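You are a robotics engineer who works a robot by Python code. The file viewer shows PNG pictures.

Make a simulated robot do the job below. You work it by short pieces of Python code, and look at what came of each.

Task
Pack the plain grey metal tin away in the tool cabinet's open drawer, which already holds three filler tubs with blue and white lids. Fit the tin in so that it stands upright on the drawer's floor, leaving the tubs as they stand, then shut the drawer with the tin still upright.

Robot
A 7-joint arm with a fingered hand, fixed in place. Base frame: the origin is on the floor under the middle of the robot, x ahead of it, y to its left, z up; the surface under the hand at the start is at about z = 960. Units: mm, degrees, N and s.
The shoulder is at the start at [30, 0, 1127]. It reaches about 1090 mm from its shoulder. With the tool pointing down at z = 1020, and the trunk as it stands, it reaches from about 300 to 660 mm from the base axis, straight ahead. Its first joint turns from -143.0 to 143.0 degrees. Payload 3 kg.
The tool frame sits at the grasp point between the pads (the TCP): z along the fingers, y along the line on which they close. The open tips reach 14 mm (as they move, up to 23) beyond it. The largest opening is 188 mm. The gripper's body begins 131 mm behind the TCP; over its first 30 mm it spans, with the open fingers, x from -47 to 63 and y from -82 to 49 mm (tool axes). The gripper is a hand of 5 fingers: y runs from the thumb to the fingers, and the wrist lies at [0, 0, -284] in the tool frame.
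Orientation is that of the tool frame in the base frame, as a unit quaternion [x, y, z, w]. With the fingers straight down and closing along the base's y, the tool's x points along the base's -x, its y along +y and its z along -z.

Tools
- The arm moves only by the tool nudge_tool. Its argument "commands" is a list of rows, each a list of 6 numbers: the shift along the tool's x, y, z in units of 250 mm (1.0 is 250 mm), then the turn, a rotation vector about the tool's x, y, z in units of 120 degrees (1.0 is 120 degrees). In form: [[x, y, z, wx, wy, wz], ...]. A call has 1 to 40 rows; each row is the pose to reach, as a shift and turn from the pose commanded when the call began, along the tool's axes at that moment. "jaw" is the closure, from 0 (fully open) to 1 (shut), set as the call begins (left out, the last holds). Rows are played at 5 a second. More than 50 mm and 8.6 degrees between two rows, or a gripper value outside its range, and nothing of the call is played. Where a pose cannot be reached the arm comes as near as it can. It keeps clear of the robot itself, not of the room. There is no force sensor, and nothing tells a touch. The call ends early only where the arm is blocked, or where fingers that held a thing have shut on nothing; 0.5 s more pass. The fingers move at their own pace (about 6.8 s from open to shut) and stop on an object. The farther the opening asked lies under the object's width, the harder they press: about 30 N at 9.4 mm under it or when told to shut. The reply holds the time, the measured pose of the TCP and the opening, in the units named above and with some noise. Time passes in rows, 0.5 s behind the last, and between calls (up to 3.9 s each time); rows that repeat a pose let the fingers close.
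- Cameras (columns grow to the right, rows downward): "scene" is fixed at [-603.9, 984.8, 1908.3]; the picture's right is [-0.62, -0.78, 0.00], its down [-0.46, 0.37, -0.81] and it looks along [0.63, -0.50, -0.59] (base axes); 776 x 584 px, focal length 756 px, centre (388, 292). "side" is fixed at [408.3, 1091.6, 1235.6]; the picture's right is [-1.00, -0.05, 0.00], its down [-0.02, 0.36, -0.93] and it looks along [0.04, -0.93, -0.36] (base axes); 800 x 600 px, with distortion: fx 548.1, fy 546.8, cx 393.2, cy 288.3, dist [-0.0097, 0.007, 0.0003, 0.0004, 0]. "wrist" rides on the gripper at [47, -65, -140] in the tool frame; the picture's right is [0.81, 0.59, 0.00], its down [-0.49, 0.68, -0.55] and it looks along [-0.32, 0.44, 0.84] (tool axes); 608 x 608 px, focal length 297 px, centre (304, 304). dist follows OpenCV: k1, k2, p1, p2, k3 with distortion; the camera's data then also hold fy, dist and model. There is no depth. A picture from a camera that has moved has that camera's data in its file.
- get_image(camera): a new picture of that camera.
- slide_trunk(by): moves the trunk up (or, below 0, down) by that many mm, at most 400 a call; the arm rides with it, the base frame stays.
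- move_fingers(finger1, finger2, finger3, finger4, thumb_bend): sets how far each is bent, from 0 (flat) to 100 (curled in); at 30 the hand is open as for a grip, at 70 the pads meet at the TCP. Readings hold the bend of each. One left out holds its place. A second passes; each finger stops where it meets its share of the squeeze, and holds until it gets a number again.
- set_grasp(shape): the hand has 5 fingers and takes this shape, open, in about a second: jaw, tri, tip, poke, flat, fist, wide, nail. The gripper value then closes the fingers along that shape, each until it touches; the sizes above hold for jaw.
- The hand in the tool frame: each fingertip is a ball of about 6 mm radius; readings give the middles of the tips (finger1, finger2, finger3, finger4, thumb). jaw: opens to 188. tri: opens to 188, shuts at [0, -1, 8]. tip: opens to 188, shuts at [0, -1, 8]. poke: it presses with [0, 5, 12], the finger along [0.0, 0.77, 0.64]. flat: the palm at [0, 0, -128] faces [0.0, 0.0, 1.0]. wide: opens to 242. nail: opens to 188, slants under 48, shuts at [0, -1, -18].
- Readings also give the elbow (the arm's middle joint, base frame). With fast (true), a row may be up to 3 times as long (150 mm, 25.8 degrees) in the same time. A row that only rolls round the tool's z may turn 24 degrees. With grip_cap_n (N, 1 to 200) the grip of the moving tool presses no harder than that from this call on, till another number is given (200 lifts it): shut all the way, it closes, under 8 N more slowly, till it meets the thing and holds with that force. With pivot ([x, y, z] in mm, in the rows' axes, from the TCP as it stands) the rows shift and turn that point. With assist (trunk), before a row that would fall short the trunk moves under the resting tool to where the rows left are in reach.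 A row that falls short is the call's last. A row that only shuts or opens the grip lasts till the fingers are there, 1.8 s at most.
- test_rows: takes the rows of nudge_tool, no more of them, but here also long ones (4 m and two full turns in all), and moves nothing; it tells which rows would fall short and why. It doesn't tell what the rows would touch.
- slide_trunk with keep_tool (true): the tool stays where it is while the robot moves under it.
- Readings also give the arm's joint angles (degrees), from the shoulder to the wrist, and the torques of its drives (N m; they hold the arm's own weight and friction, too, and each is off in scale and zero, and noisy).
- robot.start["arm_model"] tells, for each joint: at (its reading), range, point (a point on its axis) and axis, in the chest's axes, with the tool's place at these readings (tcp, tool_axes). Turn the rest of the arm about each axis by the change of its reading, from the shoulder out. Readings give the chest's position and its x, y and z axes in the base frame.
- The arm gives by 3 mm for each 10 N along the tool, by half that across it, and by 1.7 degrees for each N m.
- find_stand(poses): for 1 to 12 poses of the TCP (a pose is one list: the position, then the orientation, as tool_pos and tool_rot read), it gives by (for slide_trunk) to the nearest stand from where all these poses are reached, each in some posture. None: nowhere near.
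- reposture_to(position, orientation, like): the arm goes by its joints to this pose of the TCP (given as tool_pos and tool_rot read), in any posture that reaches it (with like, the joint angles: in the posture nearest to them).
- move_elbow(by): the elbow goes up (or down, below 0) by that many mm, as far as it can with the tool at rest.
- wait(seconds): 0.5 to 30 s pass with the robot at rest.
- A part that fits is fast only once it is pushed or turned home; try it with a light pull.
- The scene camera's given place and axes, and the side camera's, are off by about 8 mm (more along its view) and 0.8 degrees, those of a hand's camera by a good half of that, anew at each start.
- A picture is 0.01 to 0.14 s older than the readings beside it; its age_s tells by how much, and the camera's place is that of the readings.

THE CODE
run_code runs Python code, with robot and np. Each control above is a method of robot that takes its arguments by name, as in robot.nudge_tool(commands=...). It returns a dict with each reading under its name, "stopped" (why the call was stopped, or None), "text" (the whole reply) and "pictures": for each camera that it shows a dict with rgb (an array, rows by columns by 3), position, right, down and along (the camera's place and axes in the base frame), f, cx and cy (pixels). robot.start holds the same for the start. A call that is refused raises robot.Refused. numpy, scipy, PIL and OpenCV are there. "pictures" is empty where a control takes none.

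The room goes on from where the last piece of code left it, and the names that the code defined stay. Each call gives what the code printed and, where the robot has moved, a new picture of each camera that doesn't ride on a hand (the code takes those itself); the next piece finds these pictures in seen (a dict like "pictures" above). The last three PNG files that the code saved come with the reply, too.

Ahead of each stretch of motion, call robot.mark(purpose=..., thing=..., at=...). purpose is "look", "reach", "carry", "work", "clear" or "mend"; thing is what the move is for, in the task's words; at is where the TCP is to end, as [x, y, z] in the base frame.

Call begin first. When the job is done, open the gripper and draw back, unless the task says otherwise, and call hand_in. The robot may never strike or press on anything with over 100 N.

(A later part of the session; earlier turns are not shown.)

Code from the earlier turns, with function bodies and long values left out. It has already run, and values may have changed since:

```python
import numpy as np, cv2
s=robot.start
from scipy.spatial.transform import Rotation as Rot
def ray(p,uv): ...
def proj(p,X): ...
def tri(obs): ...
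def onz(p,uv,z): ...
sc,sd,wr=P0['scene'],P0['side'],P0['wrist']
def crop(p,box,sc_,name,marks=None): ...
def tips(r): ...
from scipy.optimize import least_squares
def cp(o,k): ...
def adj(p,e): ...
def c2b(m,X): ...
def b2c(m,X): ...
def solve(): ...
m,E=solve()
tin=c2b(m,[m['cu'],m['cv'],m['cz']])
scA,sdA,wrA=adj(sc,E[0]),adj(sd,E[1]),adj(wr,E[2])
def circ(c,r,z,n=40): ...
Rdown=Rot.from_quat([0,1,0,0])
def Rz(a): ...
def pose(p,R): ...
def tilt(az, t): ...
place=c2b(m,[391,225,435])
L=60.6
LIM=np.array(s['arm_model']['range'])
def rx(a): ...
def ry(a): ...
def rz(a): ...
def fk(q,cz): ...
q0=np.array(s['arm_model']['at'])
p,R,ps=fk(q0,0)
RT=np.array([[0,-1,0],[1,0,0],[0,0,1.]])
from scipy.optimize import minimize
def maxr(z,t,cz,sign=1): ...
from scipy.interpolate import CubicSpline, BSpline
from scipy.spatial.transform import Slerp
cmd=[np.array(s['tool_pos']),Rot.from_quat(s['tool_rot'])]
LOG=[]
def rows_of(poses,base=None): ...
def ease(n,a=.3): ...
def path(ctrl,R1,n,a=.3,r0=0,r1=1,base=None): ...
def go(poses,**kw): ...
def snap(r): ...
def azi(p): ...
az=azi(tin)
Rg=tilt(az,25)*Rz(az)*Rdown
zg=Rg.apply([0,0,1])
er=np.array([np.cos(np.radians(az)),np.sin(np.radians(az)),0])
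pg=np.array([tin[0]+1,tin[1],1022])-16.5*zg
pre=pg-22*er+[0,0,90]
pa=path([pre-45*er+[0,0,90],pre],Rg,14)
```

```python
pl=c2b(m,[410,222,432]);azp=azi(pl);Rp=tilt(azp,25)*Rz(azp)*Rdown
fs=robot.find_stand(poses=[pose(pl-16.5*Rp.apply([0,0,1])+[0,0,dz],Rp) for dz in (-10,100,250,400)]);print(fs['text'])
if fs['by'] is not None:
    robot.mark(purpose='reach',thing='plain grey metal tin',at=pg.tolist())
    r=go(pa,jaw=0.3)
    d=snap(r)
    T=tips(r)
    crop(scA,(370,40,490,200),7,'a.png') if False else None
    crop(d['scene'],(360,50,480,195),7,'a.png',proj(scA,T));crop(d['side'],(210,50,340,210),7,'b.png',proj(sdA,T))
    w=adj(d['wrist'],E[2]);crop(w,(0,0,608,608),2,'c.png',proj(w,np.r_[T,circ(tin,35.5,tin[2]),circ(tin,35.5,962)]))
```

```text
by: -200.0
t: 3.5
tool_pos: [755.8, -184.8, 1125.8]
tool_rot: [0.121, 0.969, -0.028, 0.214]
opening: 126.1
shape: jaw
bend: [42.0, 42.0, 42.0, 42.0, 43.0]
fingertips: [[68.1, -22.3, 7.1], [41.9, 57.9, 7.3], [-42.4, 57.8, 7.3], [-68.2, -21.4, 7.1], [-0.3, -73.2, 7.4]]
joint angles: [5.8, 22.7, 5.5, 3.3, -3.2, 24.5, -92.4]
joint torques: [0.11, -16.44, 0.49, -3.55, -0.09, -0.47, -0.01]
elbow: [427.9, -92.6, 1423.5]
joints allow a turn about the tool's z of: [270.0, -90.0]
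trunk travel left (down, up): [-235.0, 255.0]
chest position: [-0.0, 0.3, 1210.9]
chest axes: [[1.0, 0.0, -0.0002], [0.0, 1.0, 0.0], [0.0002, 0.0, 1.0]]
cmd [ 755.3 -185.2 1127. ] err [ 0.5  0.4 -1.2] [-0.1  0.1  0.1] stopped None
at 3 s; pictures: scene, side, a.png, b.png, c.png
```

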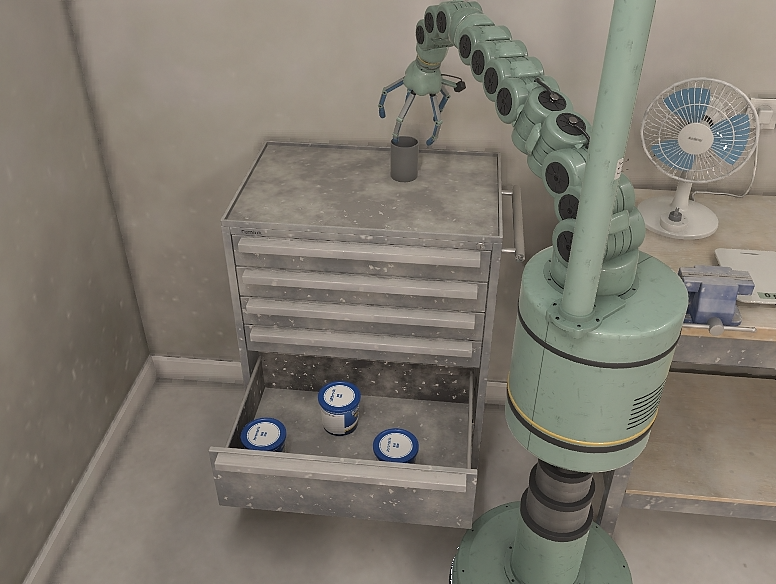

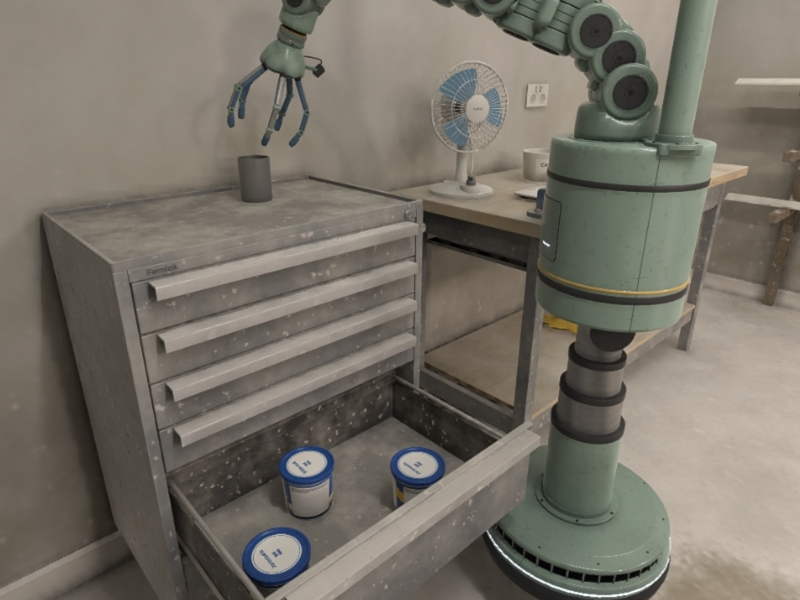

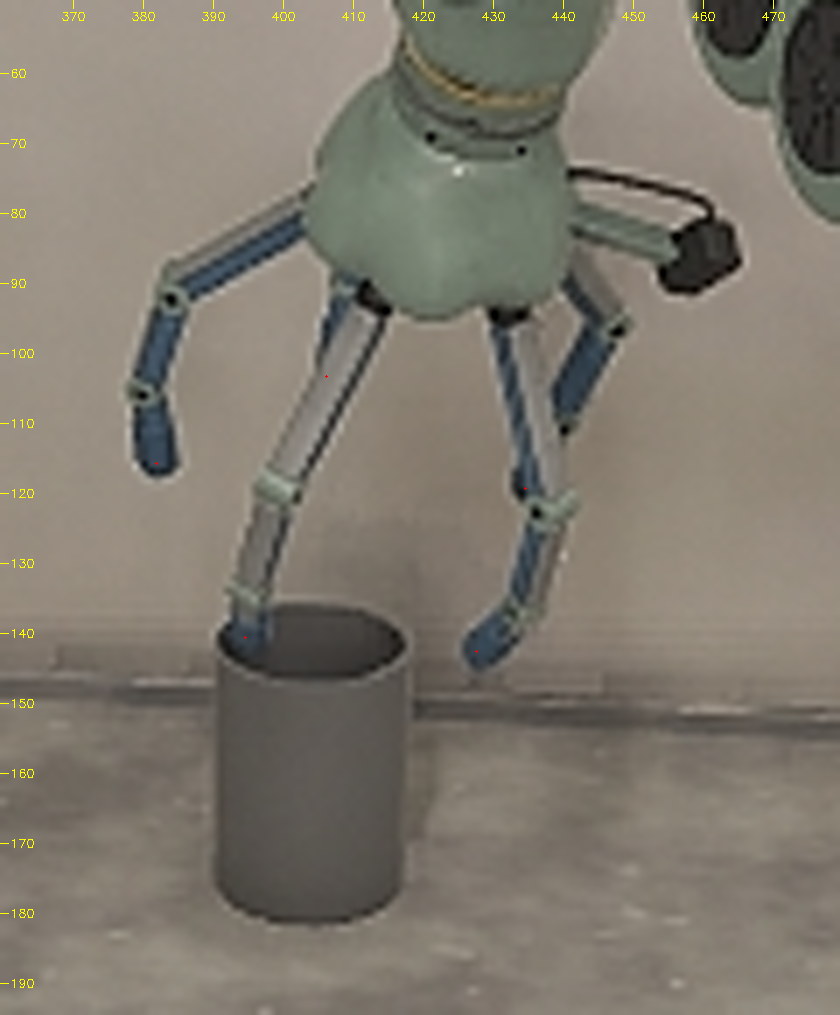

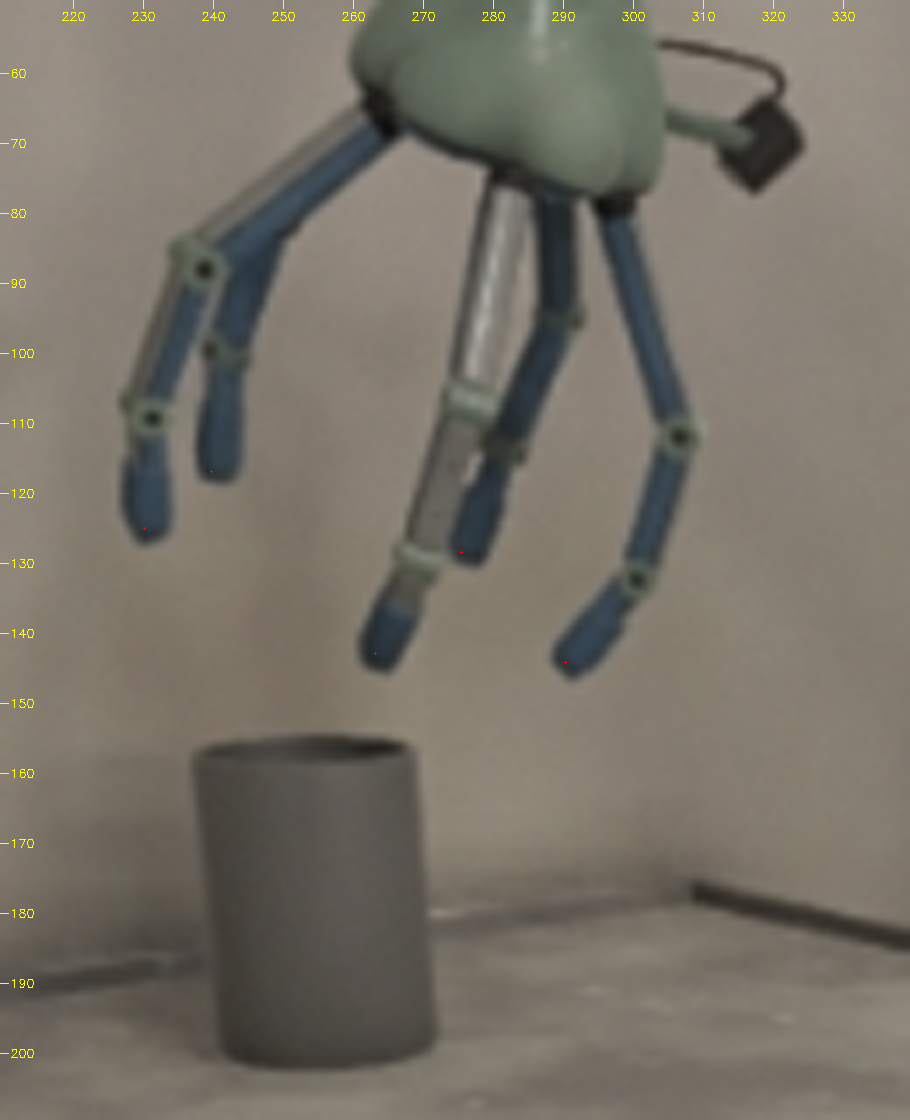

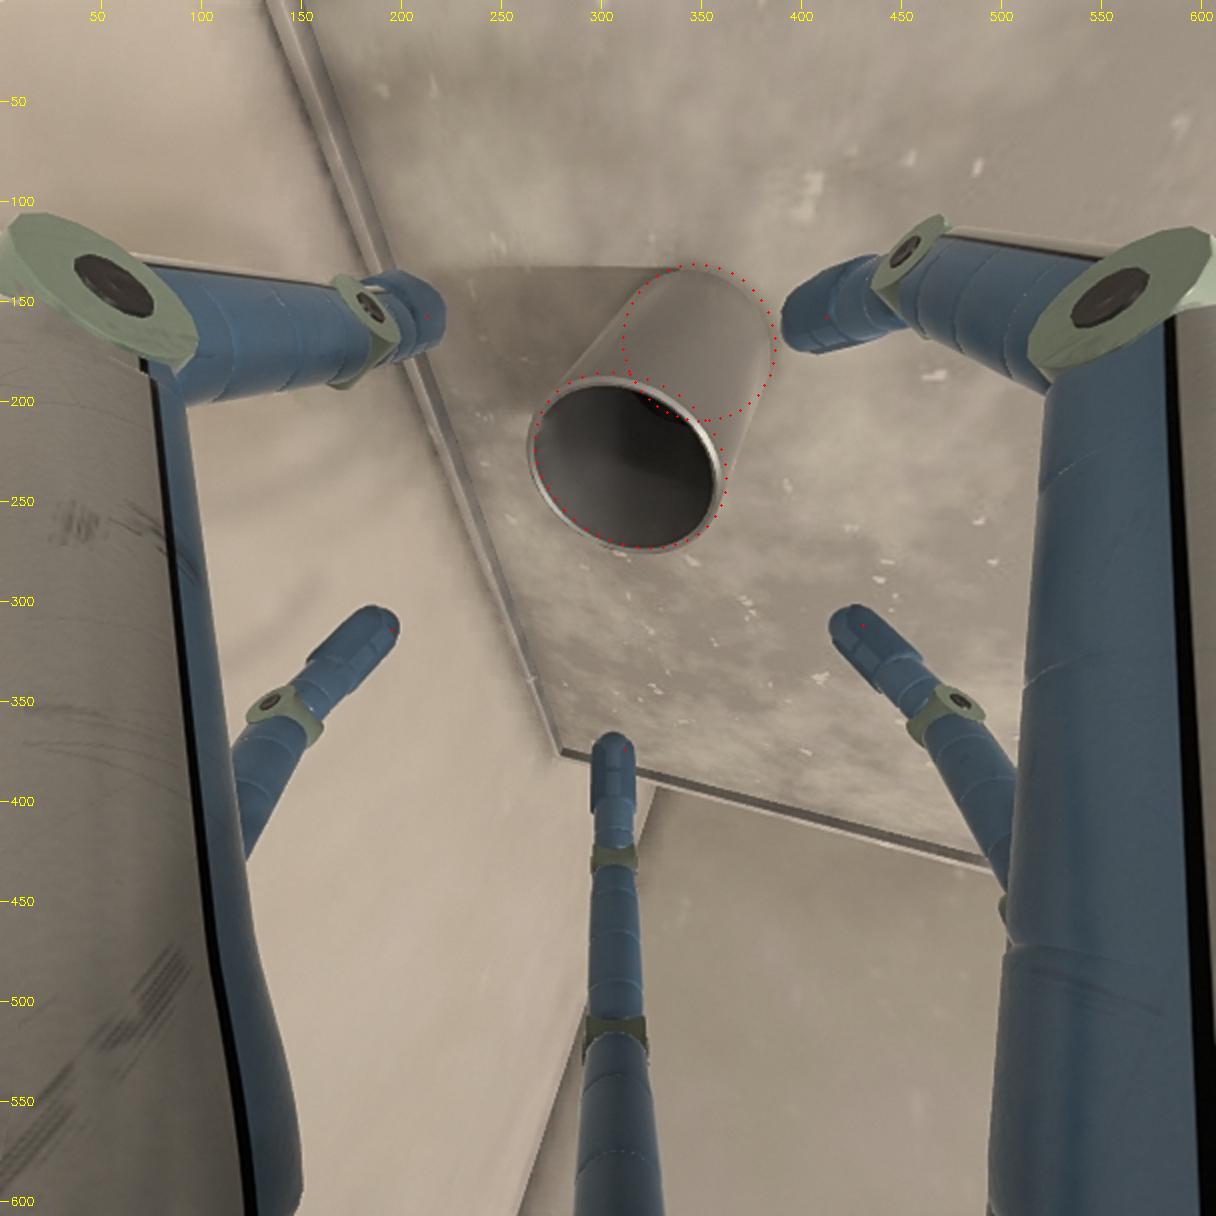

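```python
pg=np.array([784,-192.3,1022])-7.5*zg
pa=path([pg],Rg,8)
robot.mark(purpose='reach',thing='plain grey metal tin',at=pg.tolist())
r=go(pa)
r=go([(pg,Rg)],jaw=1.0,grip_cap_n=14)
d=snap(r);T=tips(r)
Cc=np.r_[circ([784,-192.3],35.5,1061),circ([784,-192.3],35.5,962)]
crop(d['scene'],(360,80,480,200),7,'a.png',proj(scA,np.r_[T,Cc]));crop(d['side'],(200,90,330,215),7,'b.png',proj(sdA,np.r_[T,Cc]))
w=adj(d['wrist'],E[2]);crop(w,(0,0,608,608),2,'c.png',proj(w,np.r_[T,Cc]))
print(T)
```

```text
len 102 maxstep 16.2 mm 0.0 deg
t: 5.4
tool_pos: [779.7, -190.9, 1028.8]
tool_rot: [0.121, 0.969, -0.028, 0.213]
opening: 126.1
shape: jaw
bend: [42.0, 42.0, 42.0, 42.0, 43.0]
fingertips: [[68.1, -22.3, 7.1], [41.9, 57.9, 7.3], [-42.4, 57.8, 7.3], [-68.2, -21.4, 7.1], [-0.3, -73.2, 7.4]]
joint angles: [6.7, 27.4, 5.1, 1.2, -0.3, 22.7, -92.8]
joint torques: [-0.2, -16.5, 0.75, -5.51, -0.15, -0.32, 0.0]
elbow: [458.8, -99.5, 1341.6]
joints allow a turn about the tool's z of: [260.0, -80.0]
trunk travel left (down, up): [-235.0, 255.0]
chest position: [-0.1, 0.3, 1210.9]
chest axes: [[1.0, 0.0, -0.0001], [0.0, 1.0, 0.0], [0.0001, 0.0, 1.0]]
cmd [ 780.9 -191.5 1028.8] err [-1.2  0.6  0. ] [-0.1  0.2  0.1] stopped None
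t: 8.6
tool_pos: [779.7, -190.8, 1029.3]
tool_rot: [0.121, 0.969, -0.027, 0.212]
opening: 68.6
shape: jaw
bend: [55.0, 54.0, 54.0, 55.0, 57.0]
fingertips: [[39.1, -13.1, 7.1], [24.4, 35.3, 7.3], [-25.5, 34.7, 6.4], [-40.1, -12.8, 6.7], [0.1, -37.3, 7.4]]
joint angles: [6.7, 27.5, 5.1, 1.0, -0.3, 22.9, -92.8]
joint torques: [0.38, -18.63, 0.4, -6.72, -0.03, -1.82, 0.0]
elbow: [456.4, -96.0, 1340.5]
joints allow a turn about the tool's z of: [260.0, -80.0]
trunk travel left (down, up): [-235.0, 255.0]
chest position: [-0.2, 0.3, 1210.9]
chest axes: [[1.0, 0.0, 0.0], [0.0, 1.0, 0.0], [0.0, 0.0, 1.0]]
cmd [ 780.9 -191.5 1028.8] err [-1.2  0.7  0.5] [0.  0.3 0.1] stopped None
[[ 744.9 -195.5 1006.5]
 [ 769.9 -151.9 1012.4]
 [ 813.3 -163.5 1034.1]
 [ 814.6 -212.9 1040. ]
 [ 773.4 -227.7 1022.6]]
at 9 s; pictures: scene, side, a.png, b.png, c.png
```

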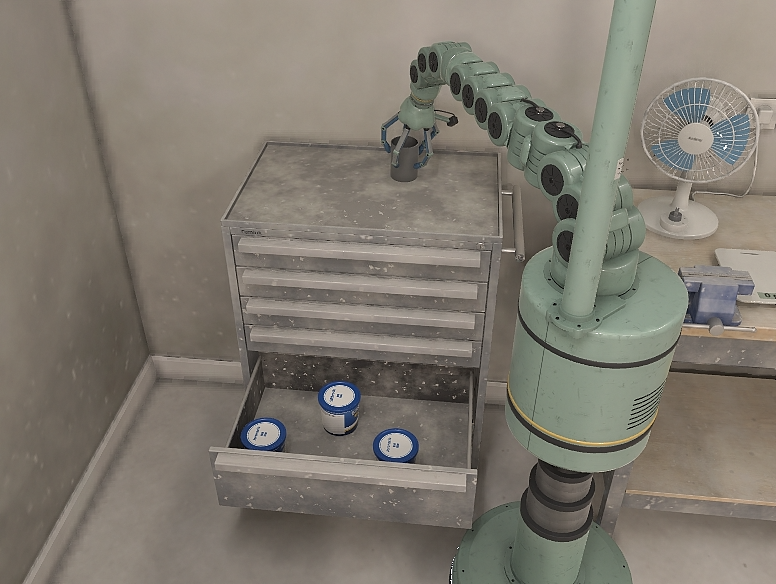

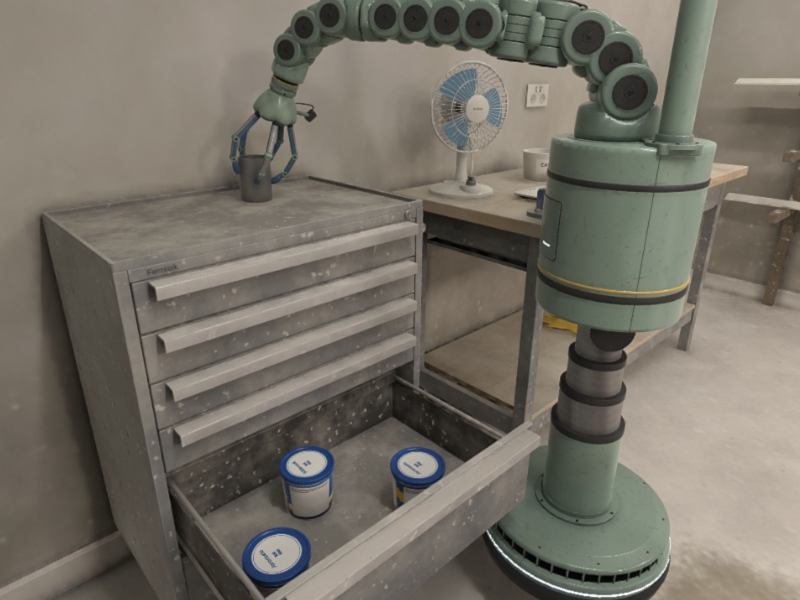

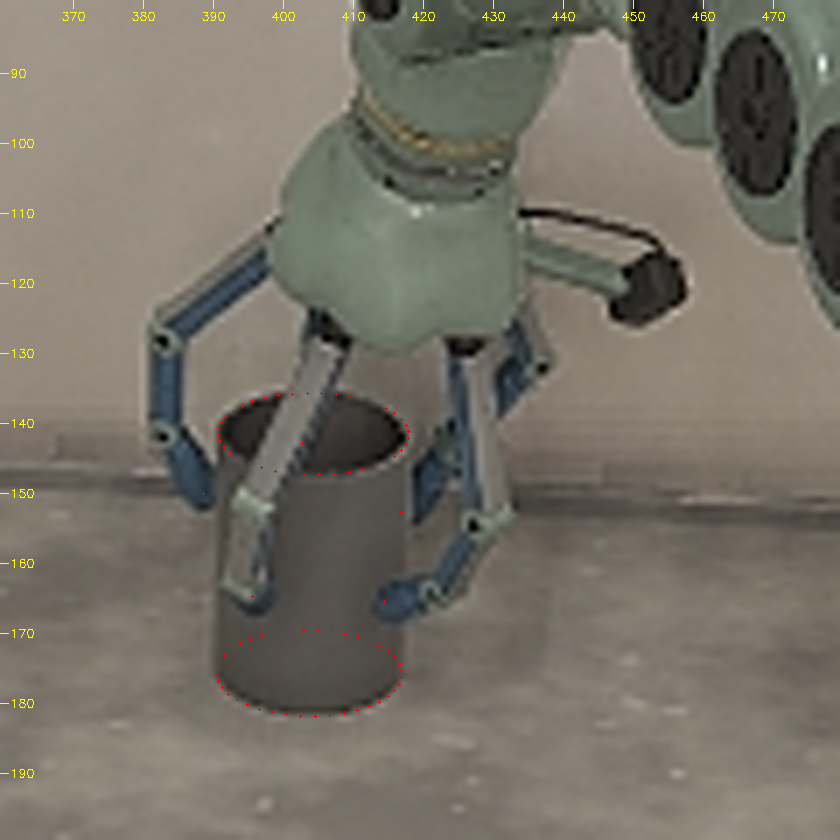

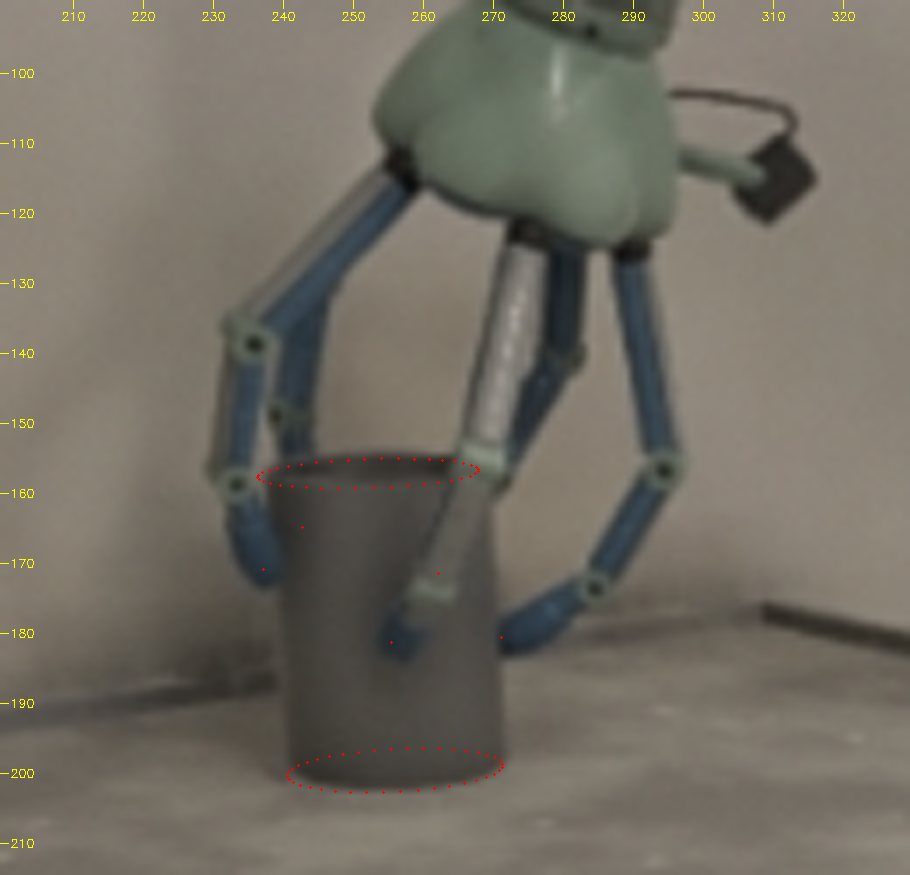

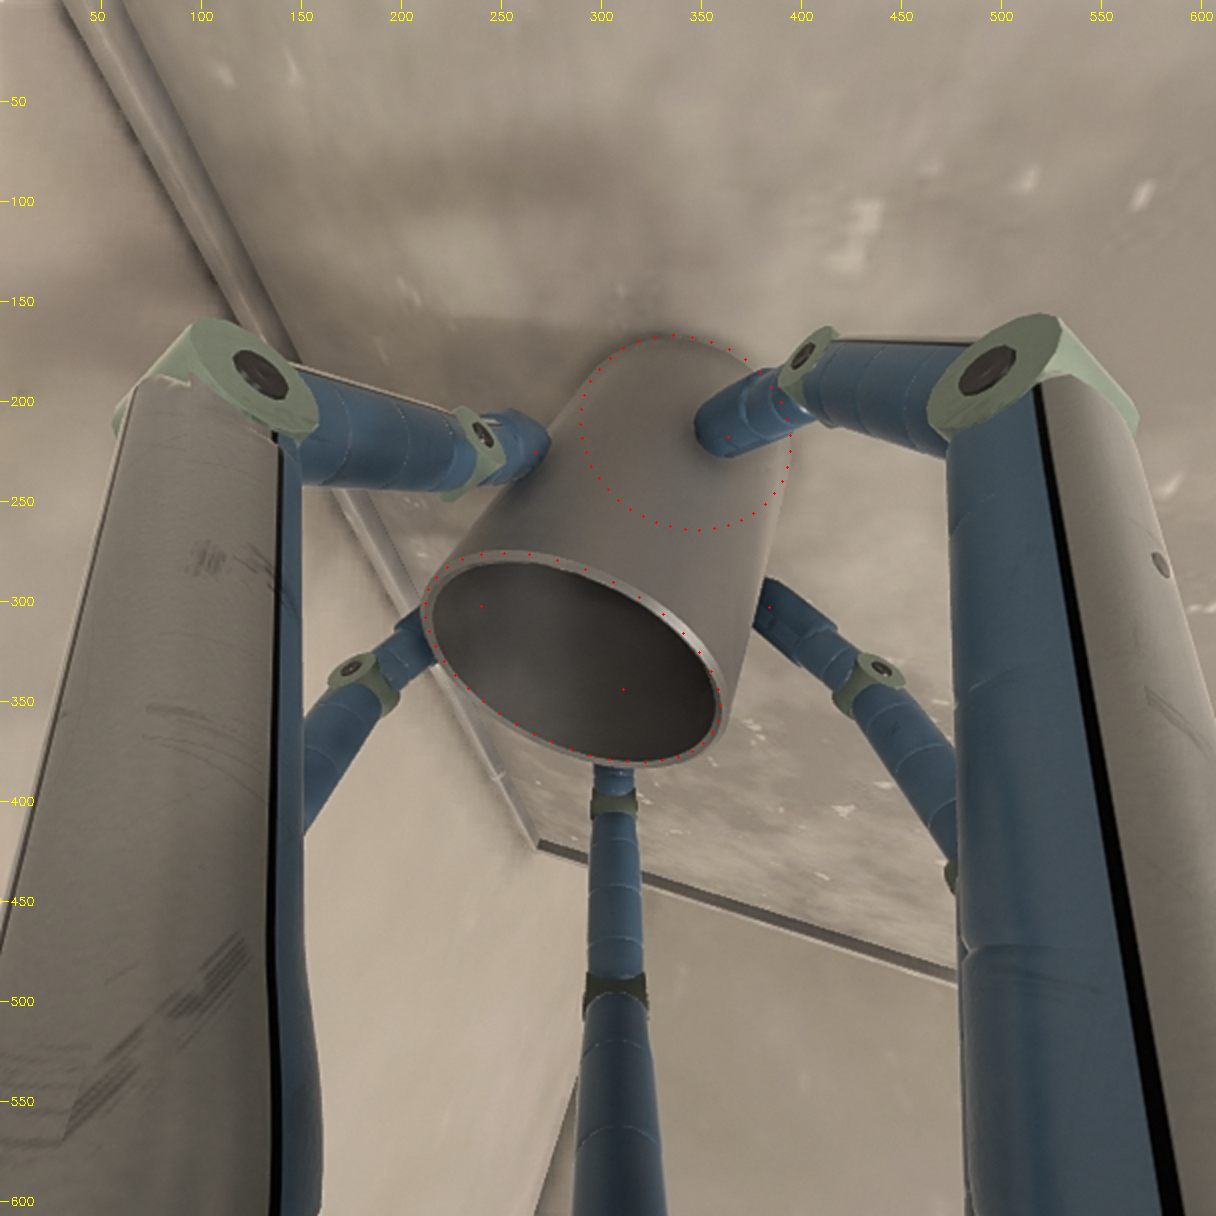

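```python
Rm=Rot.from_quat(r['tool_rot']);pm=np.array(r['tool_pos'])
tin_tool=Rm.inv().apply(Cc-pm)
tinb_tool=Rm.inv().apply(np.array([783.5,-192.3,962])-pm)
w_grasp=d['wrist']['rgb'].copy()
pp=pl-7.5*Rp.apply([0,0,1])
robot.mark(purpose='carry',thing='plain grey metal tin',at=pp.tolist())
r=go(path([pg+[0,0,35],pg-22*er+[0,0,65]],Rg,6))
d=snap(r);T=tips(r)
def held(r): return Rot.from_quat(r['tool_rot']).apply(tin_tool)+np.array(r['tool_pos'])
crop(d['side'],(200,70,330,215),7,'b.png',proj(sdA,np.r_[T,held(r)]))
w=adj(d['wrist'],E[2]);crop(w,(0,0,608,608),2,'c.png',proj(w,np.r_[T,held(r)]))
```

```text
len 70 maxstep 14.9 mm 0.0 deg
t: 10.3
tool_pos: [758.5, -185.8, 1095.0]
tool_rot: [0.122, 0.969, -0.027, 0.214]
opening: 68.5
shape: jaw
bend: [55.0, 54.0, 54.0, 55.0, 57.0]
fingertips: [[39.1, -13.1, 7.1], [24.4, 35.3, 7.3], [-25.4, 35.5, 7.0], [-40.1, -12.8, 6.7], [0.1, -37.3, 7.4]]
joint angles: [6.7, 23.1, 5.1, 4.5, -2.8, 22.5, -92.2]
joint torques: [0.28, -23.02, 0.25, -8.64, -0.01, -2.29, 0.08]
elbow: [434.8, -97.8, 1411.3]
joints allow a turn about the tool's z of: [270.0, -90.0]
trunk travel left (down, up): [-235.0, 255.0]
chest position: [0.1, 0.2, 1210.9]
chest axes: [[1.0, 0.0, -0.0002], [0.0, 1.0, 0.0001], [0.0002, -0.0001, 1.0]]
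cmd [ 759.6 -186.1 1093.8] err [-1.1  0.3  1.2] [ 0.   0.1 -0. ] stopped None
at 10 s; pictures: scene, side, b.png, c.png
```

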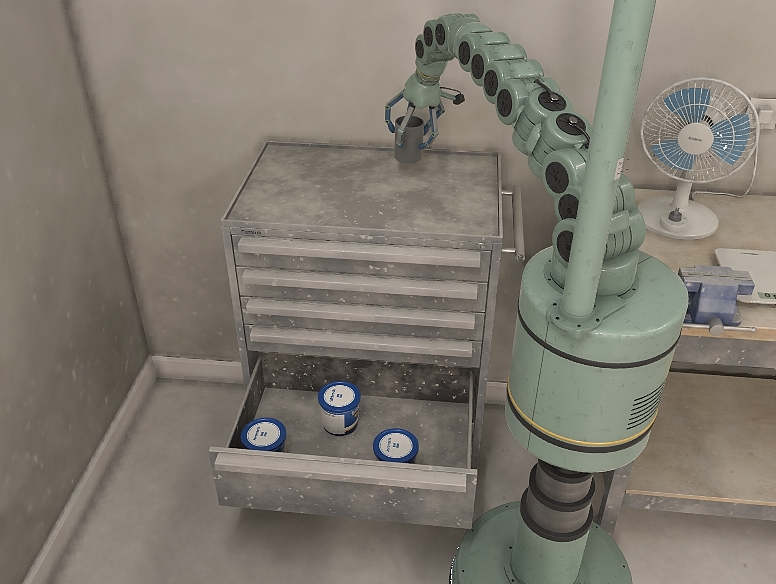

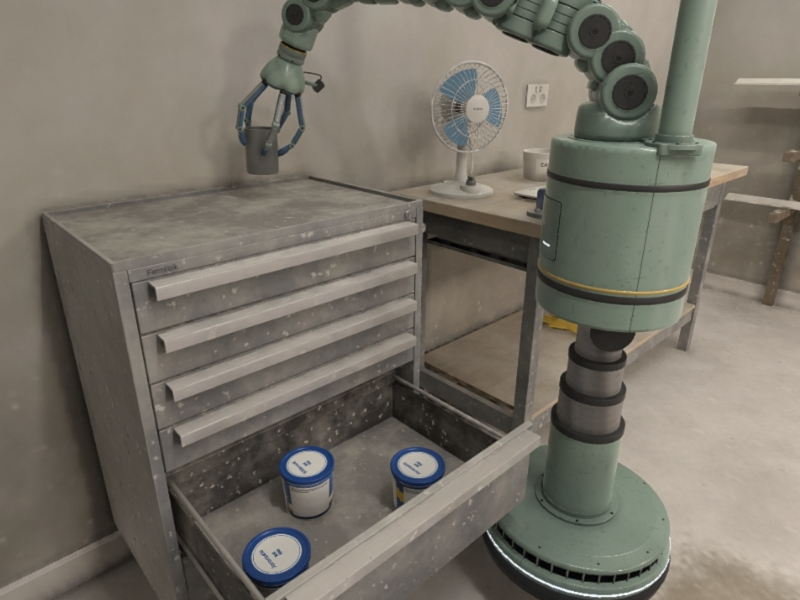

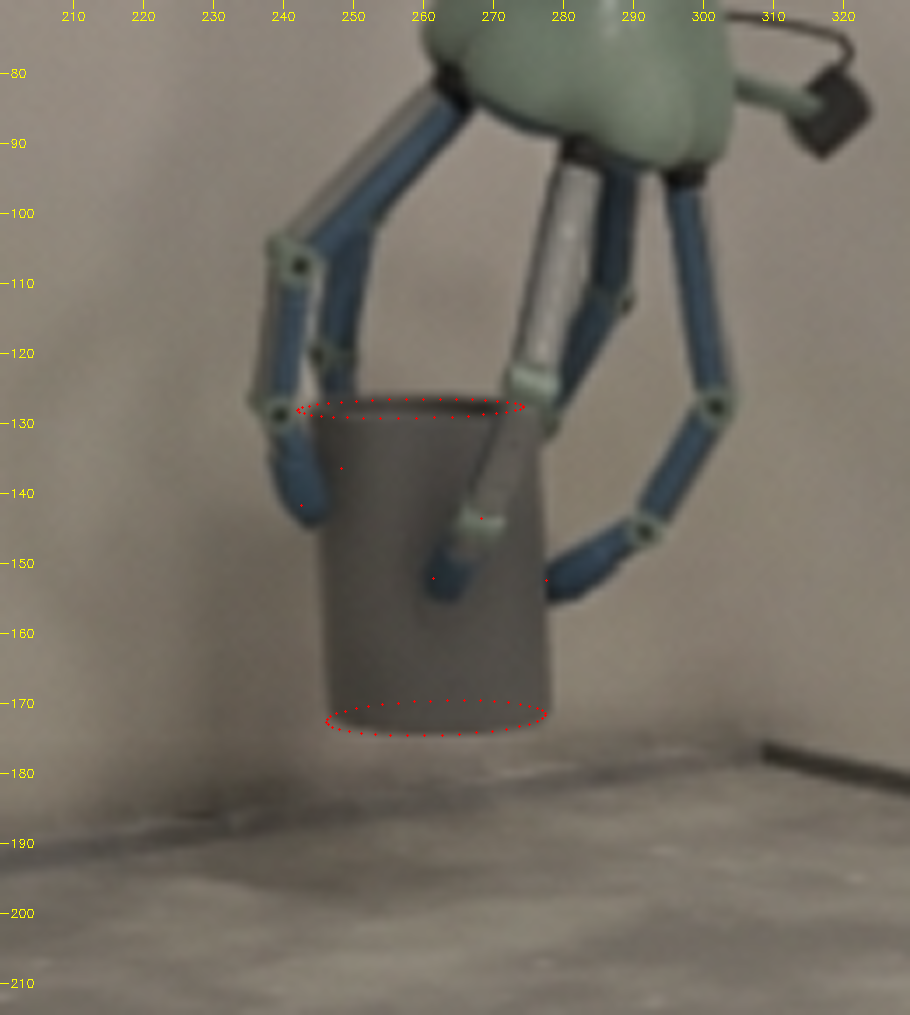

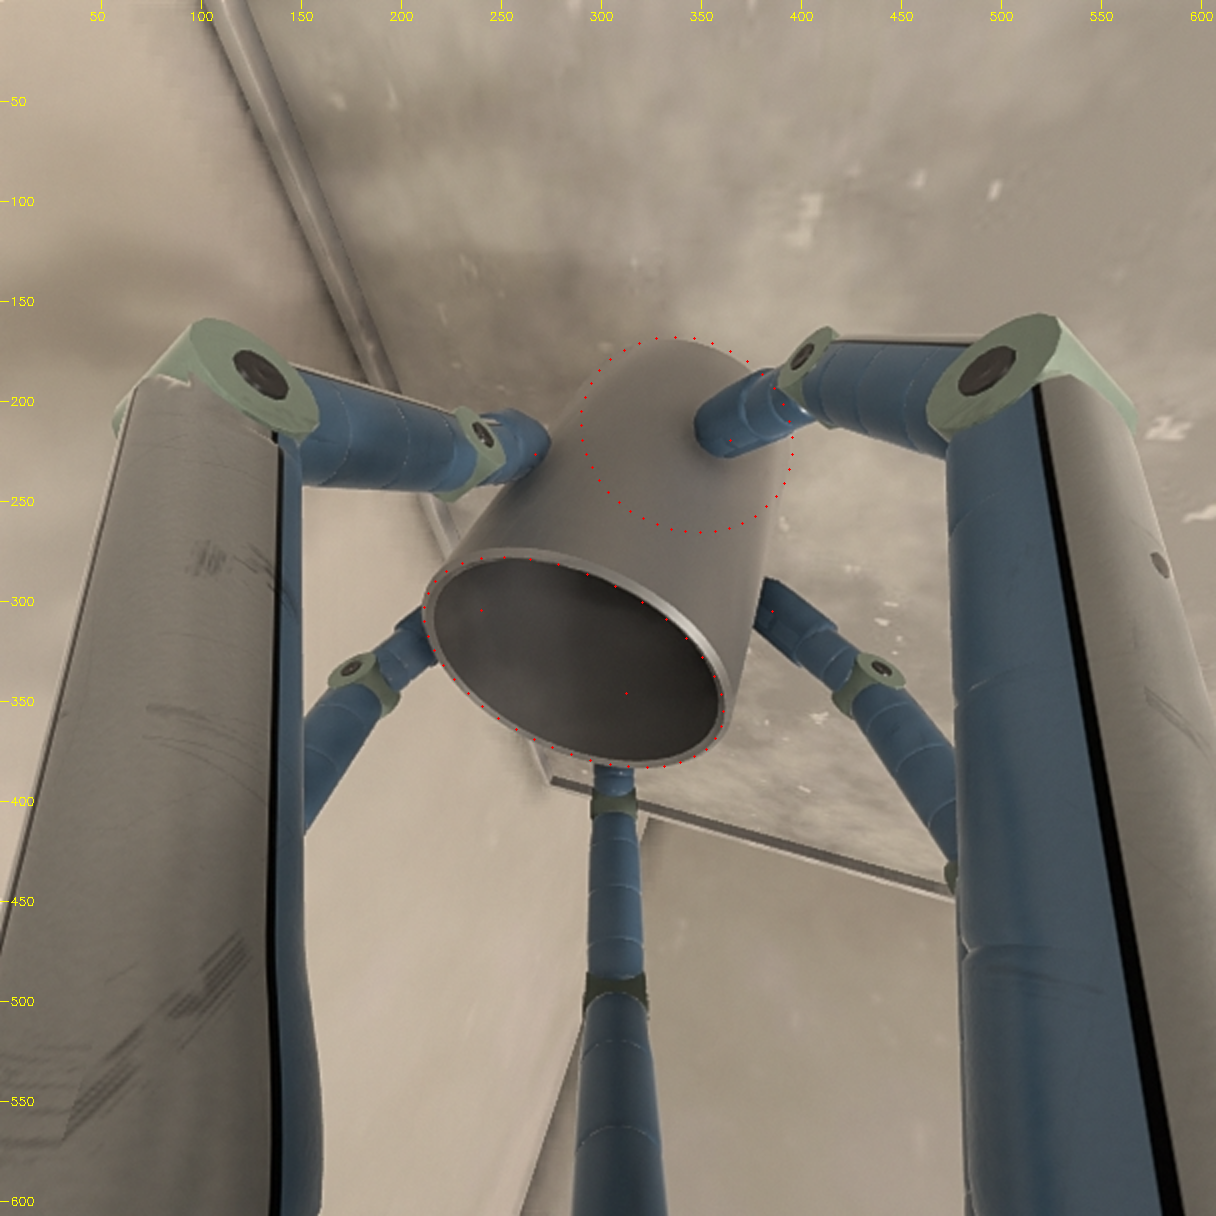

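```python
def tt(r,a,b):
    X,e=tri([(scA,a),(sdA,b)]);t=Rot.from_quat(r['tool_rot']).inv().apply(X-r['tool_pos']);return round(np.hypot(t[0],t[1]),1),round(t[2],1)
print(30,tt(s,(471.3,68.3),(350.8,31.7)),tt(s,(463.2,88.2),(346.3,54.8)))
r0=LOG[0][0];print(42,tt(r0,(383.9,92.2),(238.7,88.1)),tt(r0,(380,105.8),(231.2,109.4)),tt(r0,(436.2,122.6),(306.7,112)),tt(r0,(433,137),(300.5,132.4)))
r0=LOG[1][0];print(55,tt(r0,(382.7,128.3),(235.8,138.6)),tt(r0,(382.6,141.9),(233.3,158.7)),tt(r0,(427.3,154.5),(294.5,156.7)),tt(r0,(421,164),(284.4,173.6)),'base',tt(r0,(426,128),(289.5,124)))
def ik(p,R,cz,q0):
    Rm=R.as_matrix()
    def f(q):
        a,b,_=fk(q,cz);return np.r_[a-p,np.degrees(Rot.from_matrix(b@Rm.T).as_rotvec())*3,(q-q0)*np.array([1,3,2,4,1,3,1])*.02]
    o=least_squares(f,np.clip(q0,LIM[:,0]+.01,LIM[:,1]-.01),bounds=(LIM[:,0],LIM[:,1]));return o.x,np.linalg.norm(o.fun[:6])
q=np.array(r['joint angles']);print(fk(q,1210.9)[0])
over=np.array([pp[0],pp[1],880.])
pa=path([c2b(m,[345,0,1112]),[pp[0],pp[1],1112],[pp[0],pp[1],1040],over],Rp,26,a=.25,r1=.8)
for p_,R_ in pa[1::2]:
    q,e=ik(p_,R_,1210.9,q);print(b2c(m,p_),q,round(e,1))
print(robot.test_rows(commands=rows_of(pa+path([[pp[0],pp[1],430+225]],Rp,10,base=pa[-1])))['text'])
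for z in (650,600,550,500,435):
    q,e=ik(np.array([pp[0],pp[1],z]),Rp,1210.9-225,q);print(z,q,round(e,1))
print(b2c(m,fk(q,1210.9-225)[2]))
```

```text
30 (np.float64(79.9), np.float64(-73.6)) (np.float64(94.7), np.float64(-28.3))
42 (np.float64(79.8), np.float64(-76.6)) (np.float64(81.6), np.float64(-28.2)) (np.float64(82.3), np.float64(-77.0)) (np.float64(84.8), np.float64(-28.2))
55 (np.float64(71.3), np.float64(-70.4)) (np.float64(63.3), np.float64(-23.3)) (np.float64(73.6), np.float64(-70.5)) (np.float64(64.4), np.float64(-23.6)) base (np.float64(40.0), np.float64(-133.6))
[ 758.4 -186.6 1093.8]
len 708 maxstep 33.3 mm 2.6 deg
[ 249.9 -261.5 1094.8] [  5.   21.9   5.8   6.3  -3.6  21.2 -92.5] 0.0
[ 264.7 -220.4 1097.4] [  1.8  19.2   6.5  10.3  -6.   18.5 -92.4] 0.0
[ 285.4 -162.4 1100.8] [ -1.2  16.3   6.4  14.5  -8.2  15.8 -91.1] 0.0
[ 307.2  -99.7 1104. ] [ -4.4  14.    5.6  17.9  -9.2  13.7 -89.6] 0.0
[ 328.6  -36.7 1106.4] [ -8.3  12.2   4.6  20.4  -9.3  12.2 -88.1] 0.0
[ 349.3   26.5 1107.5] [-12.9  10.8   3.6  22.4  -8.8  11.  -86.6] 0.0
[ 369.2   90.  1105.9] [-18.4   9.9   2.5  23.8  -7.9  10.1 -85. ] 0.0
[ 387.6  153.3 1097.8] [-24.3   9.6   1.5  24.8  -6.8   9.  -83.4] 0.0
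[ 402.5  206.9 1065.1] [-29.4  10.4   0.8  25.9  -6.2   6.8 -82.6] 0.0
[ 406.4  220.9 1000.8] [-30.3  12.9   1.1  26.8  -7.5   3.1 -84.2] 0.0
[406.9 222.7 939.3] [-29.8  15.7   0.   27.   -6.7   0.  -83.4] 0.0
[406.9 222.8 895.7] [-29.3  17.9  -0.8  26.7  -5.8  -1.8 -83.1] 0.0
[406.9 222.8 880. ] [-29.   18.8  -1.1  26.5  -5.4  -2.4 -83.1] 0.0
len 225 maxstep 28.8 mm 0.0 deg
every row is in reach
fingertips at the last pose, as now bent (base frame): [[499.0, 254.0, 632.0], [487.0, 303.0, 638.0], [526.0, 325.0, 659.0], [562.0, 290.0, 666.0], [543.0, 251.0, 649.0]]
650 [-29.   19.   -1.3  26.4  -5.3  -2.6 -83.1] 0.0
600 [-28.1  21.8  -2.3  25.4  -3.3  -4.1 -83.8] 0.0
550 [-27.2  24.8  -2.9  24.   -0.6  -5.1 -86. ] 0.0
500 [-27.1  27.8  -2.6  22.    1.7  -5.6 -89.2] 0.0
435 [-27.9  32.   -1.5  18.8   2.6  -5.4 -91.7] 0.0
[[-140.8  370.6  985.9]
 [-110.1  361.1 1037.3]
 [ -58.   345.1 1063.8]
 [  -0.4  327.5 1057.4]
 [  57.7  311.3 1050.9]
 [ 116.1  296.7 1044.5]
 [ 169.5  283.5 1019.1]
 [ 212.1  273.   977.3]
 [ 239.4  266.5  923.6]
 [ 248.5  264.5  863.7]
 [ 257.   262.7  808. ]
 [ 271.5  259.2  749.3]
 [ 291.1  254.1  692.2]
 [ 315.6  247.5  637.8]
 [ 406.9  222.8  435. ]]
at 10 s; pictures: scene, side
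```

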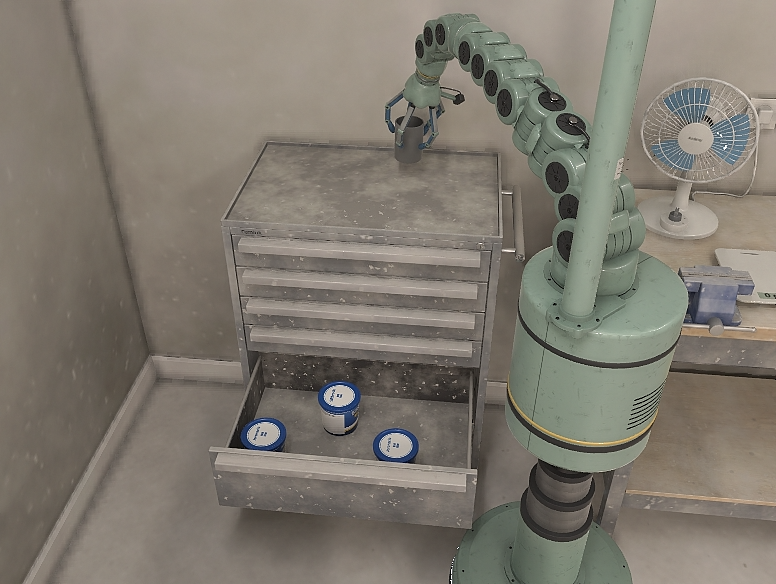

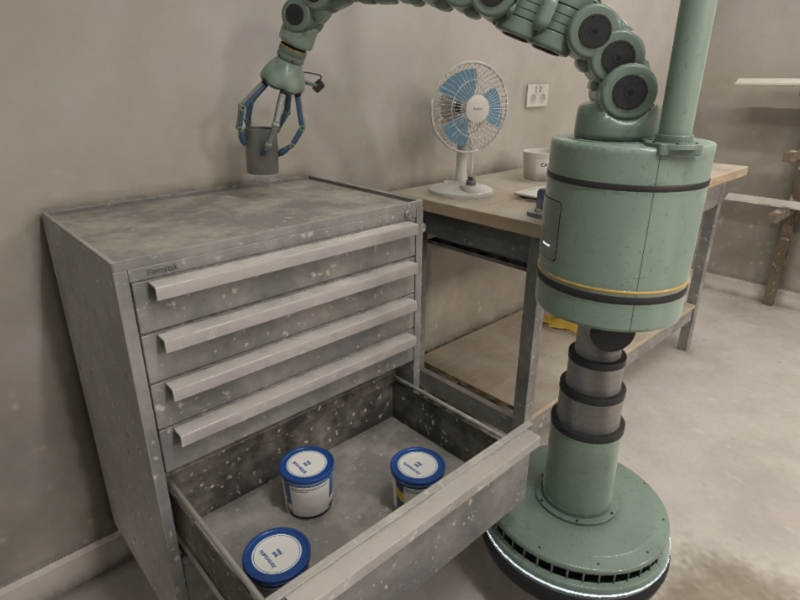

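```python
def handpts(b):
    B=[30,42,55,70]
    k1=[np.interp(b,B,[80,81,72.5,60]),np.interp(b,B,[-74,-77,-70.5,-65])];k2=[np.interp(b,B,[95,83,64,36]),np.interp(b,B,[-28,-28,-23.5,-19])];tp=[np.interp(b,B,[100,72,41.5,6]),7.5]
    pl_=np.array([[38,-135],k1,k2,tp]);t=np.linspace(0,3,19);rr=np.interp(t,range(4),pl_[:,0]);zz=np.interp(t,range(4),pl_[:,1])
    return np.concatenate([np.stack([rr*np.cos(a),rr*np.sin(a),zz],1) for a in np.radians([-18,54,126,198,270])])
def clear(u,v,b,R,z=432):
    p=c2b(m,[u,v,z])-7.5*R.apply([0,0,1]);X=b2c(m,R.apply(handpts(b))+p);out=[]
    for k in '123':
        h=np.hypot(X[:,0]-m['t'+k+'u'],X[:,1]-m['t'+k+'v'])-55;out.append(np.hypot(np.maximum(h,0),np.maximum(X[:,2]-m['tz'],0)).min()-8)
    out.append(np.hypot(338-X[:,1],np.maximum(X[:,2]-m['zt'],0)).min()-8);return np.array(out)
res=sorted([(-clear(u,v,47,Rp).min(),u,v) for u in range(380,430,3) for v in range(200,250,3)])[:4]
for _,u,v in res: print(u,v,clear(u,v,47,Rp))
Lids=np.concatenate([circ(c2b(m,[m['t'+k+'u'],m['t'+k+'v'],0]),55,m['tz']) for k in '123']+[circ(c2b(m,[m['t1u'],m['t1v'],0]),46,370)])
crop(sd,(220,400,460,600),5,'b.png',proj(sdA,Lids));crop(sc,(230,370,430,470),7,'a.png',proj(scA,Lids))
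```

```text
422 221 [29.2 32.6 34.3 28.5]
428 221 [29.3 38.6 28.6 28.5]
425 221 [29.2 35.6 31.4 28.5]
419 221 [29.4 29.6 37.1 28.5]
at 10 s; pictures: b.png, a.png
```

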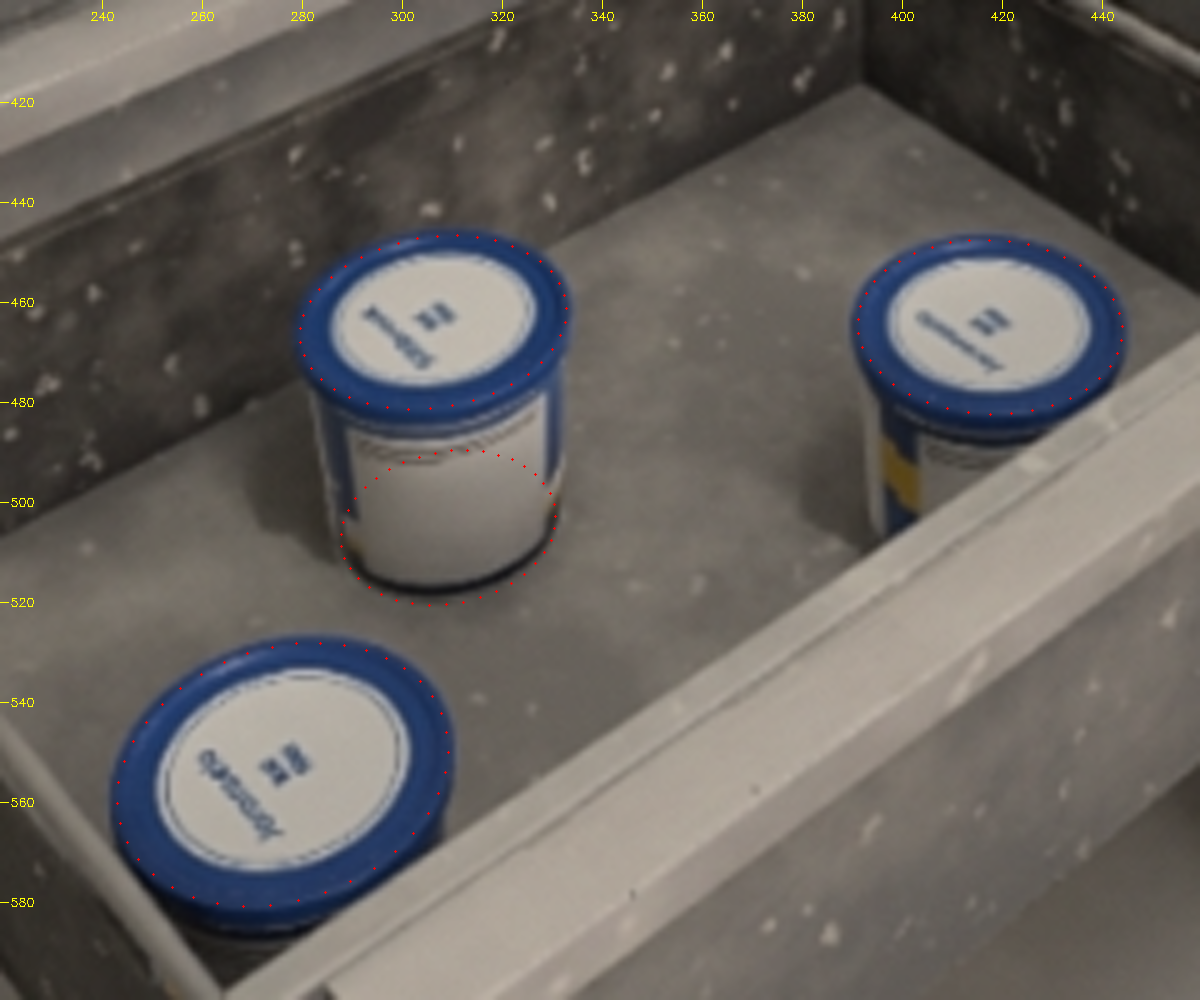

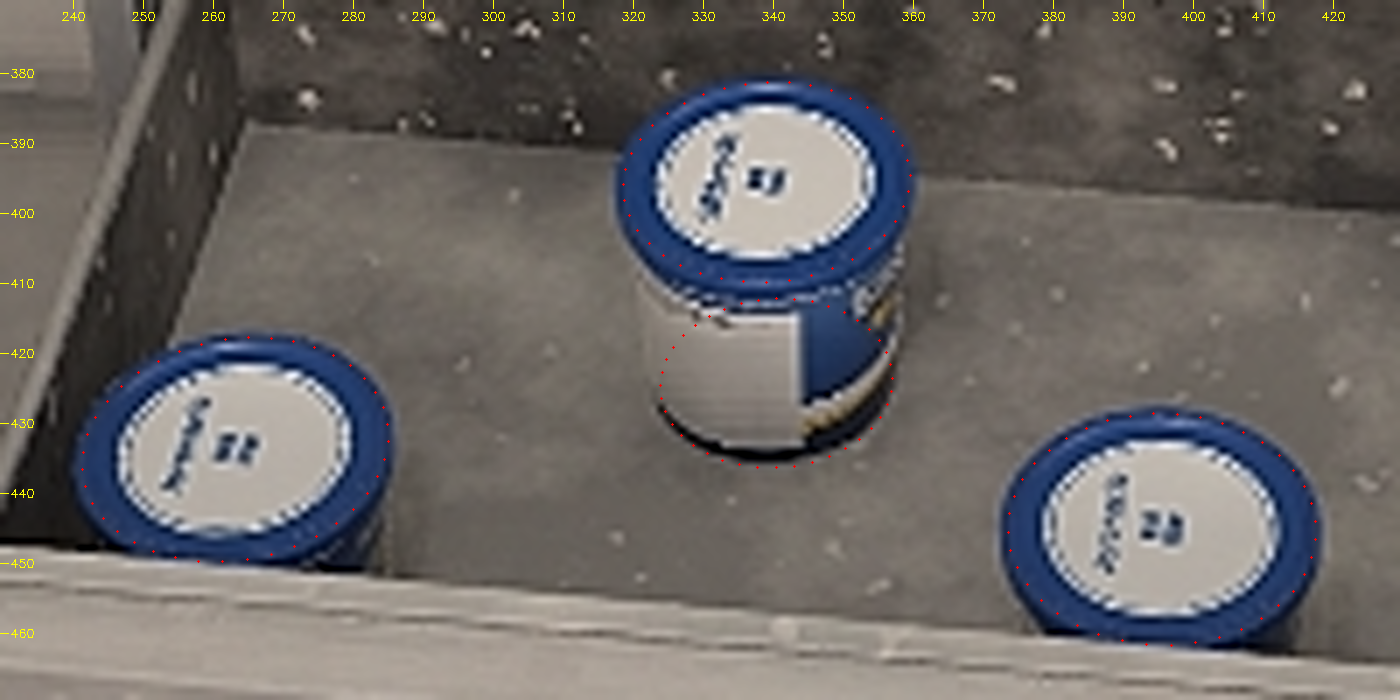

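```python
pl=c2b(m,[418,221,372]);azp=azi(pl);Rp=tilt(azp,25)*Rz(azp)*Rdown
pp=pl-Rp.apply(tinb_tool);print(pp)
robot.mark(purpose='carry',thing='plain grey metal tin',at=pp.tolist())
pa=path([c2b(m,[350,0,1105]),[pp[0],pp[1],1105],[pp[0],pp[1],1030],[pp[0],pp[1],870]],Rp,26,a=.25,r1=.8)
r=go(pa);d=snap(r)
if r['stopped'] is None and r['opening']>62:
    cz0=r['chest position'][2]
    r=robot.slide_trunk(by=-225);print(r['text'])
    cmd[0]=cmd[0]+[0,0,r['chest position'][2]-cz0];print(cmd[0])
    d=snap(r)
T=tips(r)
crop(d['side'],(220,270,460,600),4,'b.png',proj(sdA,np.r_[T,held(r)]));crop(d['scene'],(230,290,430,470),6,'a.png',proj(scA,np.r_[T,held(r)]))
w=adj(d['wrist'],E[2]);crop(w,(0,0,608,608),2,'c.png',proj(w,np.r_[Lids,held(r),circ(pl,35.5,372)]))
```

```text
[527.3 286.8 439.3]
len 711 maxstep 33.4 mm 2.6 deg
t: 16.0
tool_pos: [527.1, 286.4, 871.7]
tool_rot: [-0.252, 0.944, 0.057, 0.206]
opening: 68.3
shape: jaw
bend: [55.0, 54.0, 54.0, 55.0, 57.0]
fingertips: [[39.1, -13.1, 7.1], [24.4, 35.3, 7.3], [-25.4, 35.5, 7.0], [-40.1, -12.8, 6.7], [0.1, -37.3, 7.4]]
joint angles: [-30.2, 19.6, 0.5, 25.8, 0.2, -2.2, -90.8]
joint torques: [-0.08, -17.58, 0.72, -4.89, -0.04, -1.69, 0.09]
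elbow: [354.7, 185.8, 1351.9]
joints allow a turn about the tool's z of: [360.0, -200.0]
trunk travel left (down, up): [-235.0, 255.0]
chest position: [-0.1, 0.4, 1210.9]
chest axes: [[1.0, 0.0, -0.0001], [0.0, 1.0, -0.0001], [0.0001, 0.0001, 1.0]]
cmd [527.3 286.8 870. ] err [-0.2 -0.4  1.7] [0.  0.4 0. ] stopped None
t: 19.2
tool_pos: [525.8, 288.0, 645.4]
tool_rot: [-0.252, 0.944, 0.057, 0.206]
opening: 68.2
shape: jaw
bend: [55.0, 54.0, 54.0, 55.0, 57.0]
fingertips: [[39.1, -13.1, 7.1], [24.4, 35.3, 7.3], [-25.4, 35.5, 7.0], [-40.1, -12.8, 6.7], [0.1, -37.3, 7.4]]
joint angles: [-30.2, 19.5, 0.4, 25.7, 0.1, -2.1, -90.7]
joint torques: [0.4, -17.87, 0.59, -5.77, -0.1, -1.93, 0.03]
elbow: [354.7, 186.4, 1126.5]
trunk travel left (down, up): [-10.0, 480.0]
chest position: [-0.1, -0.7, 986.4]
chest axes: [[1.0, 0.0, -0.0001], [0.0, 1.0, -0.0001], [0.0001, 0.0001, 1.0]]
[527.3 286.8 645.5]
at 19 s; pictures: scene, side, b.png, a.png, c.png
```

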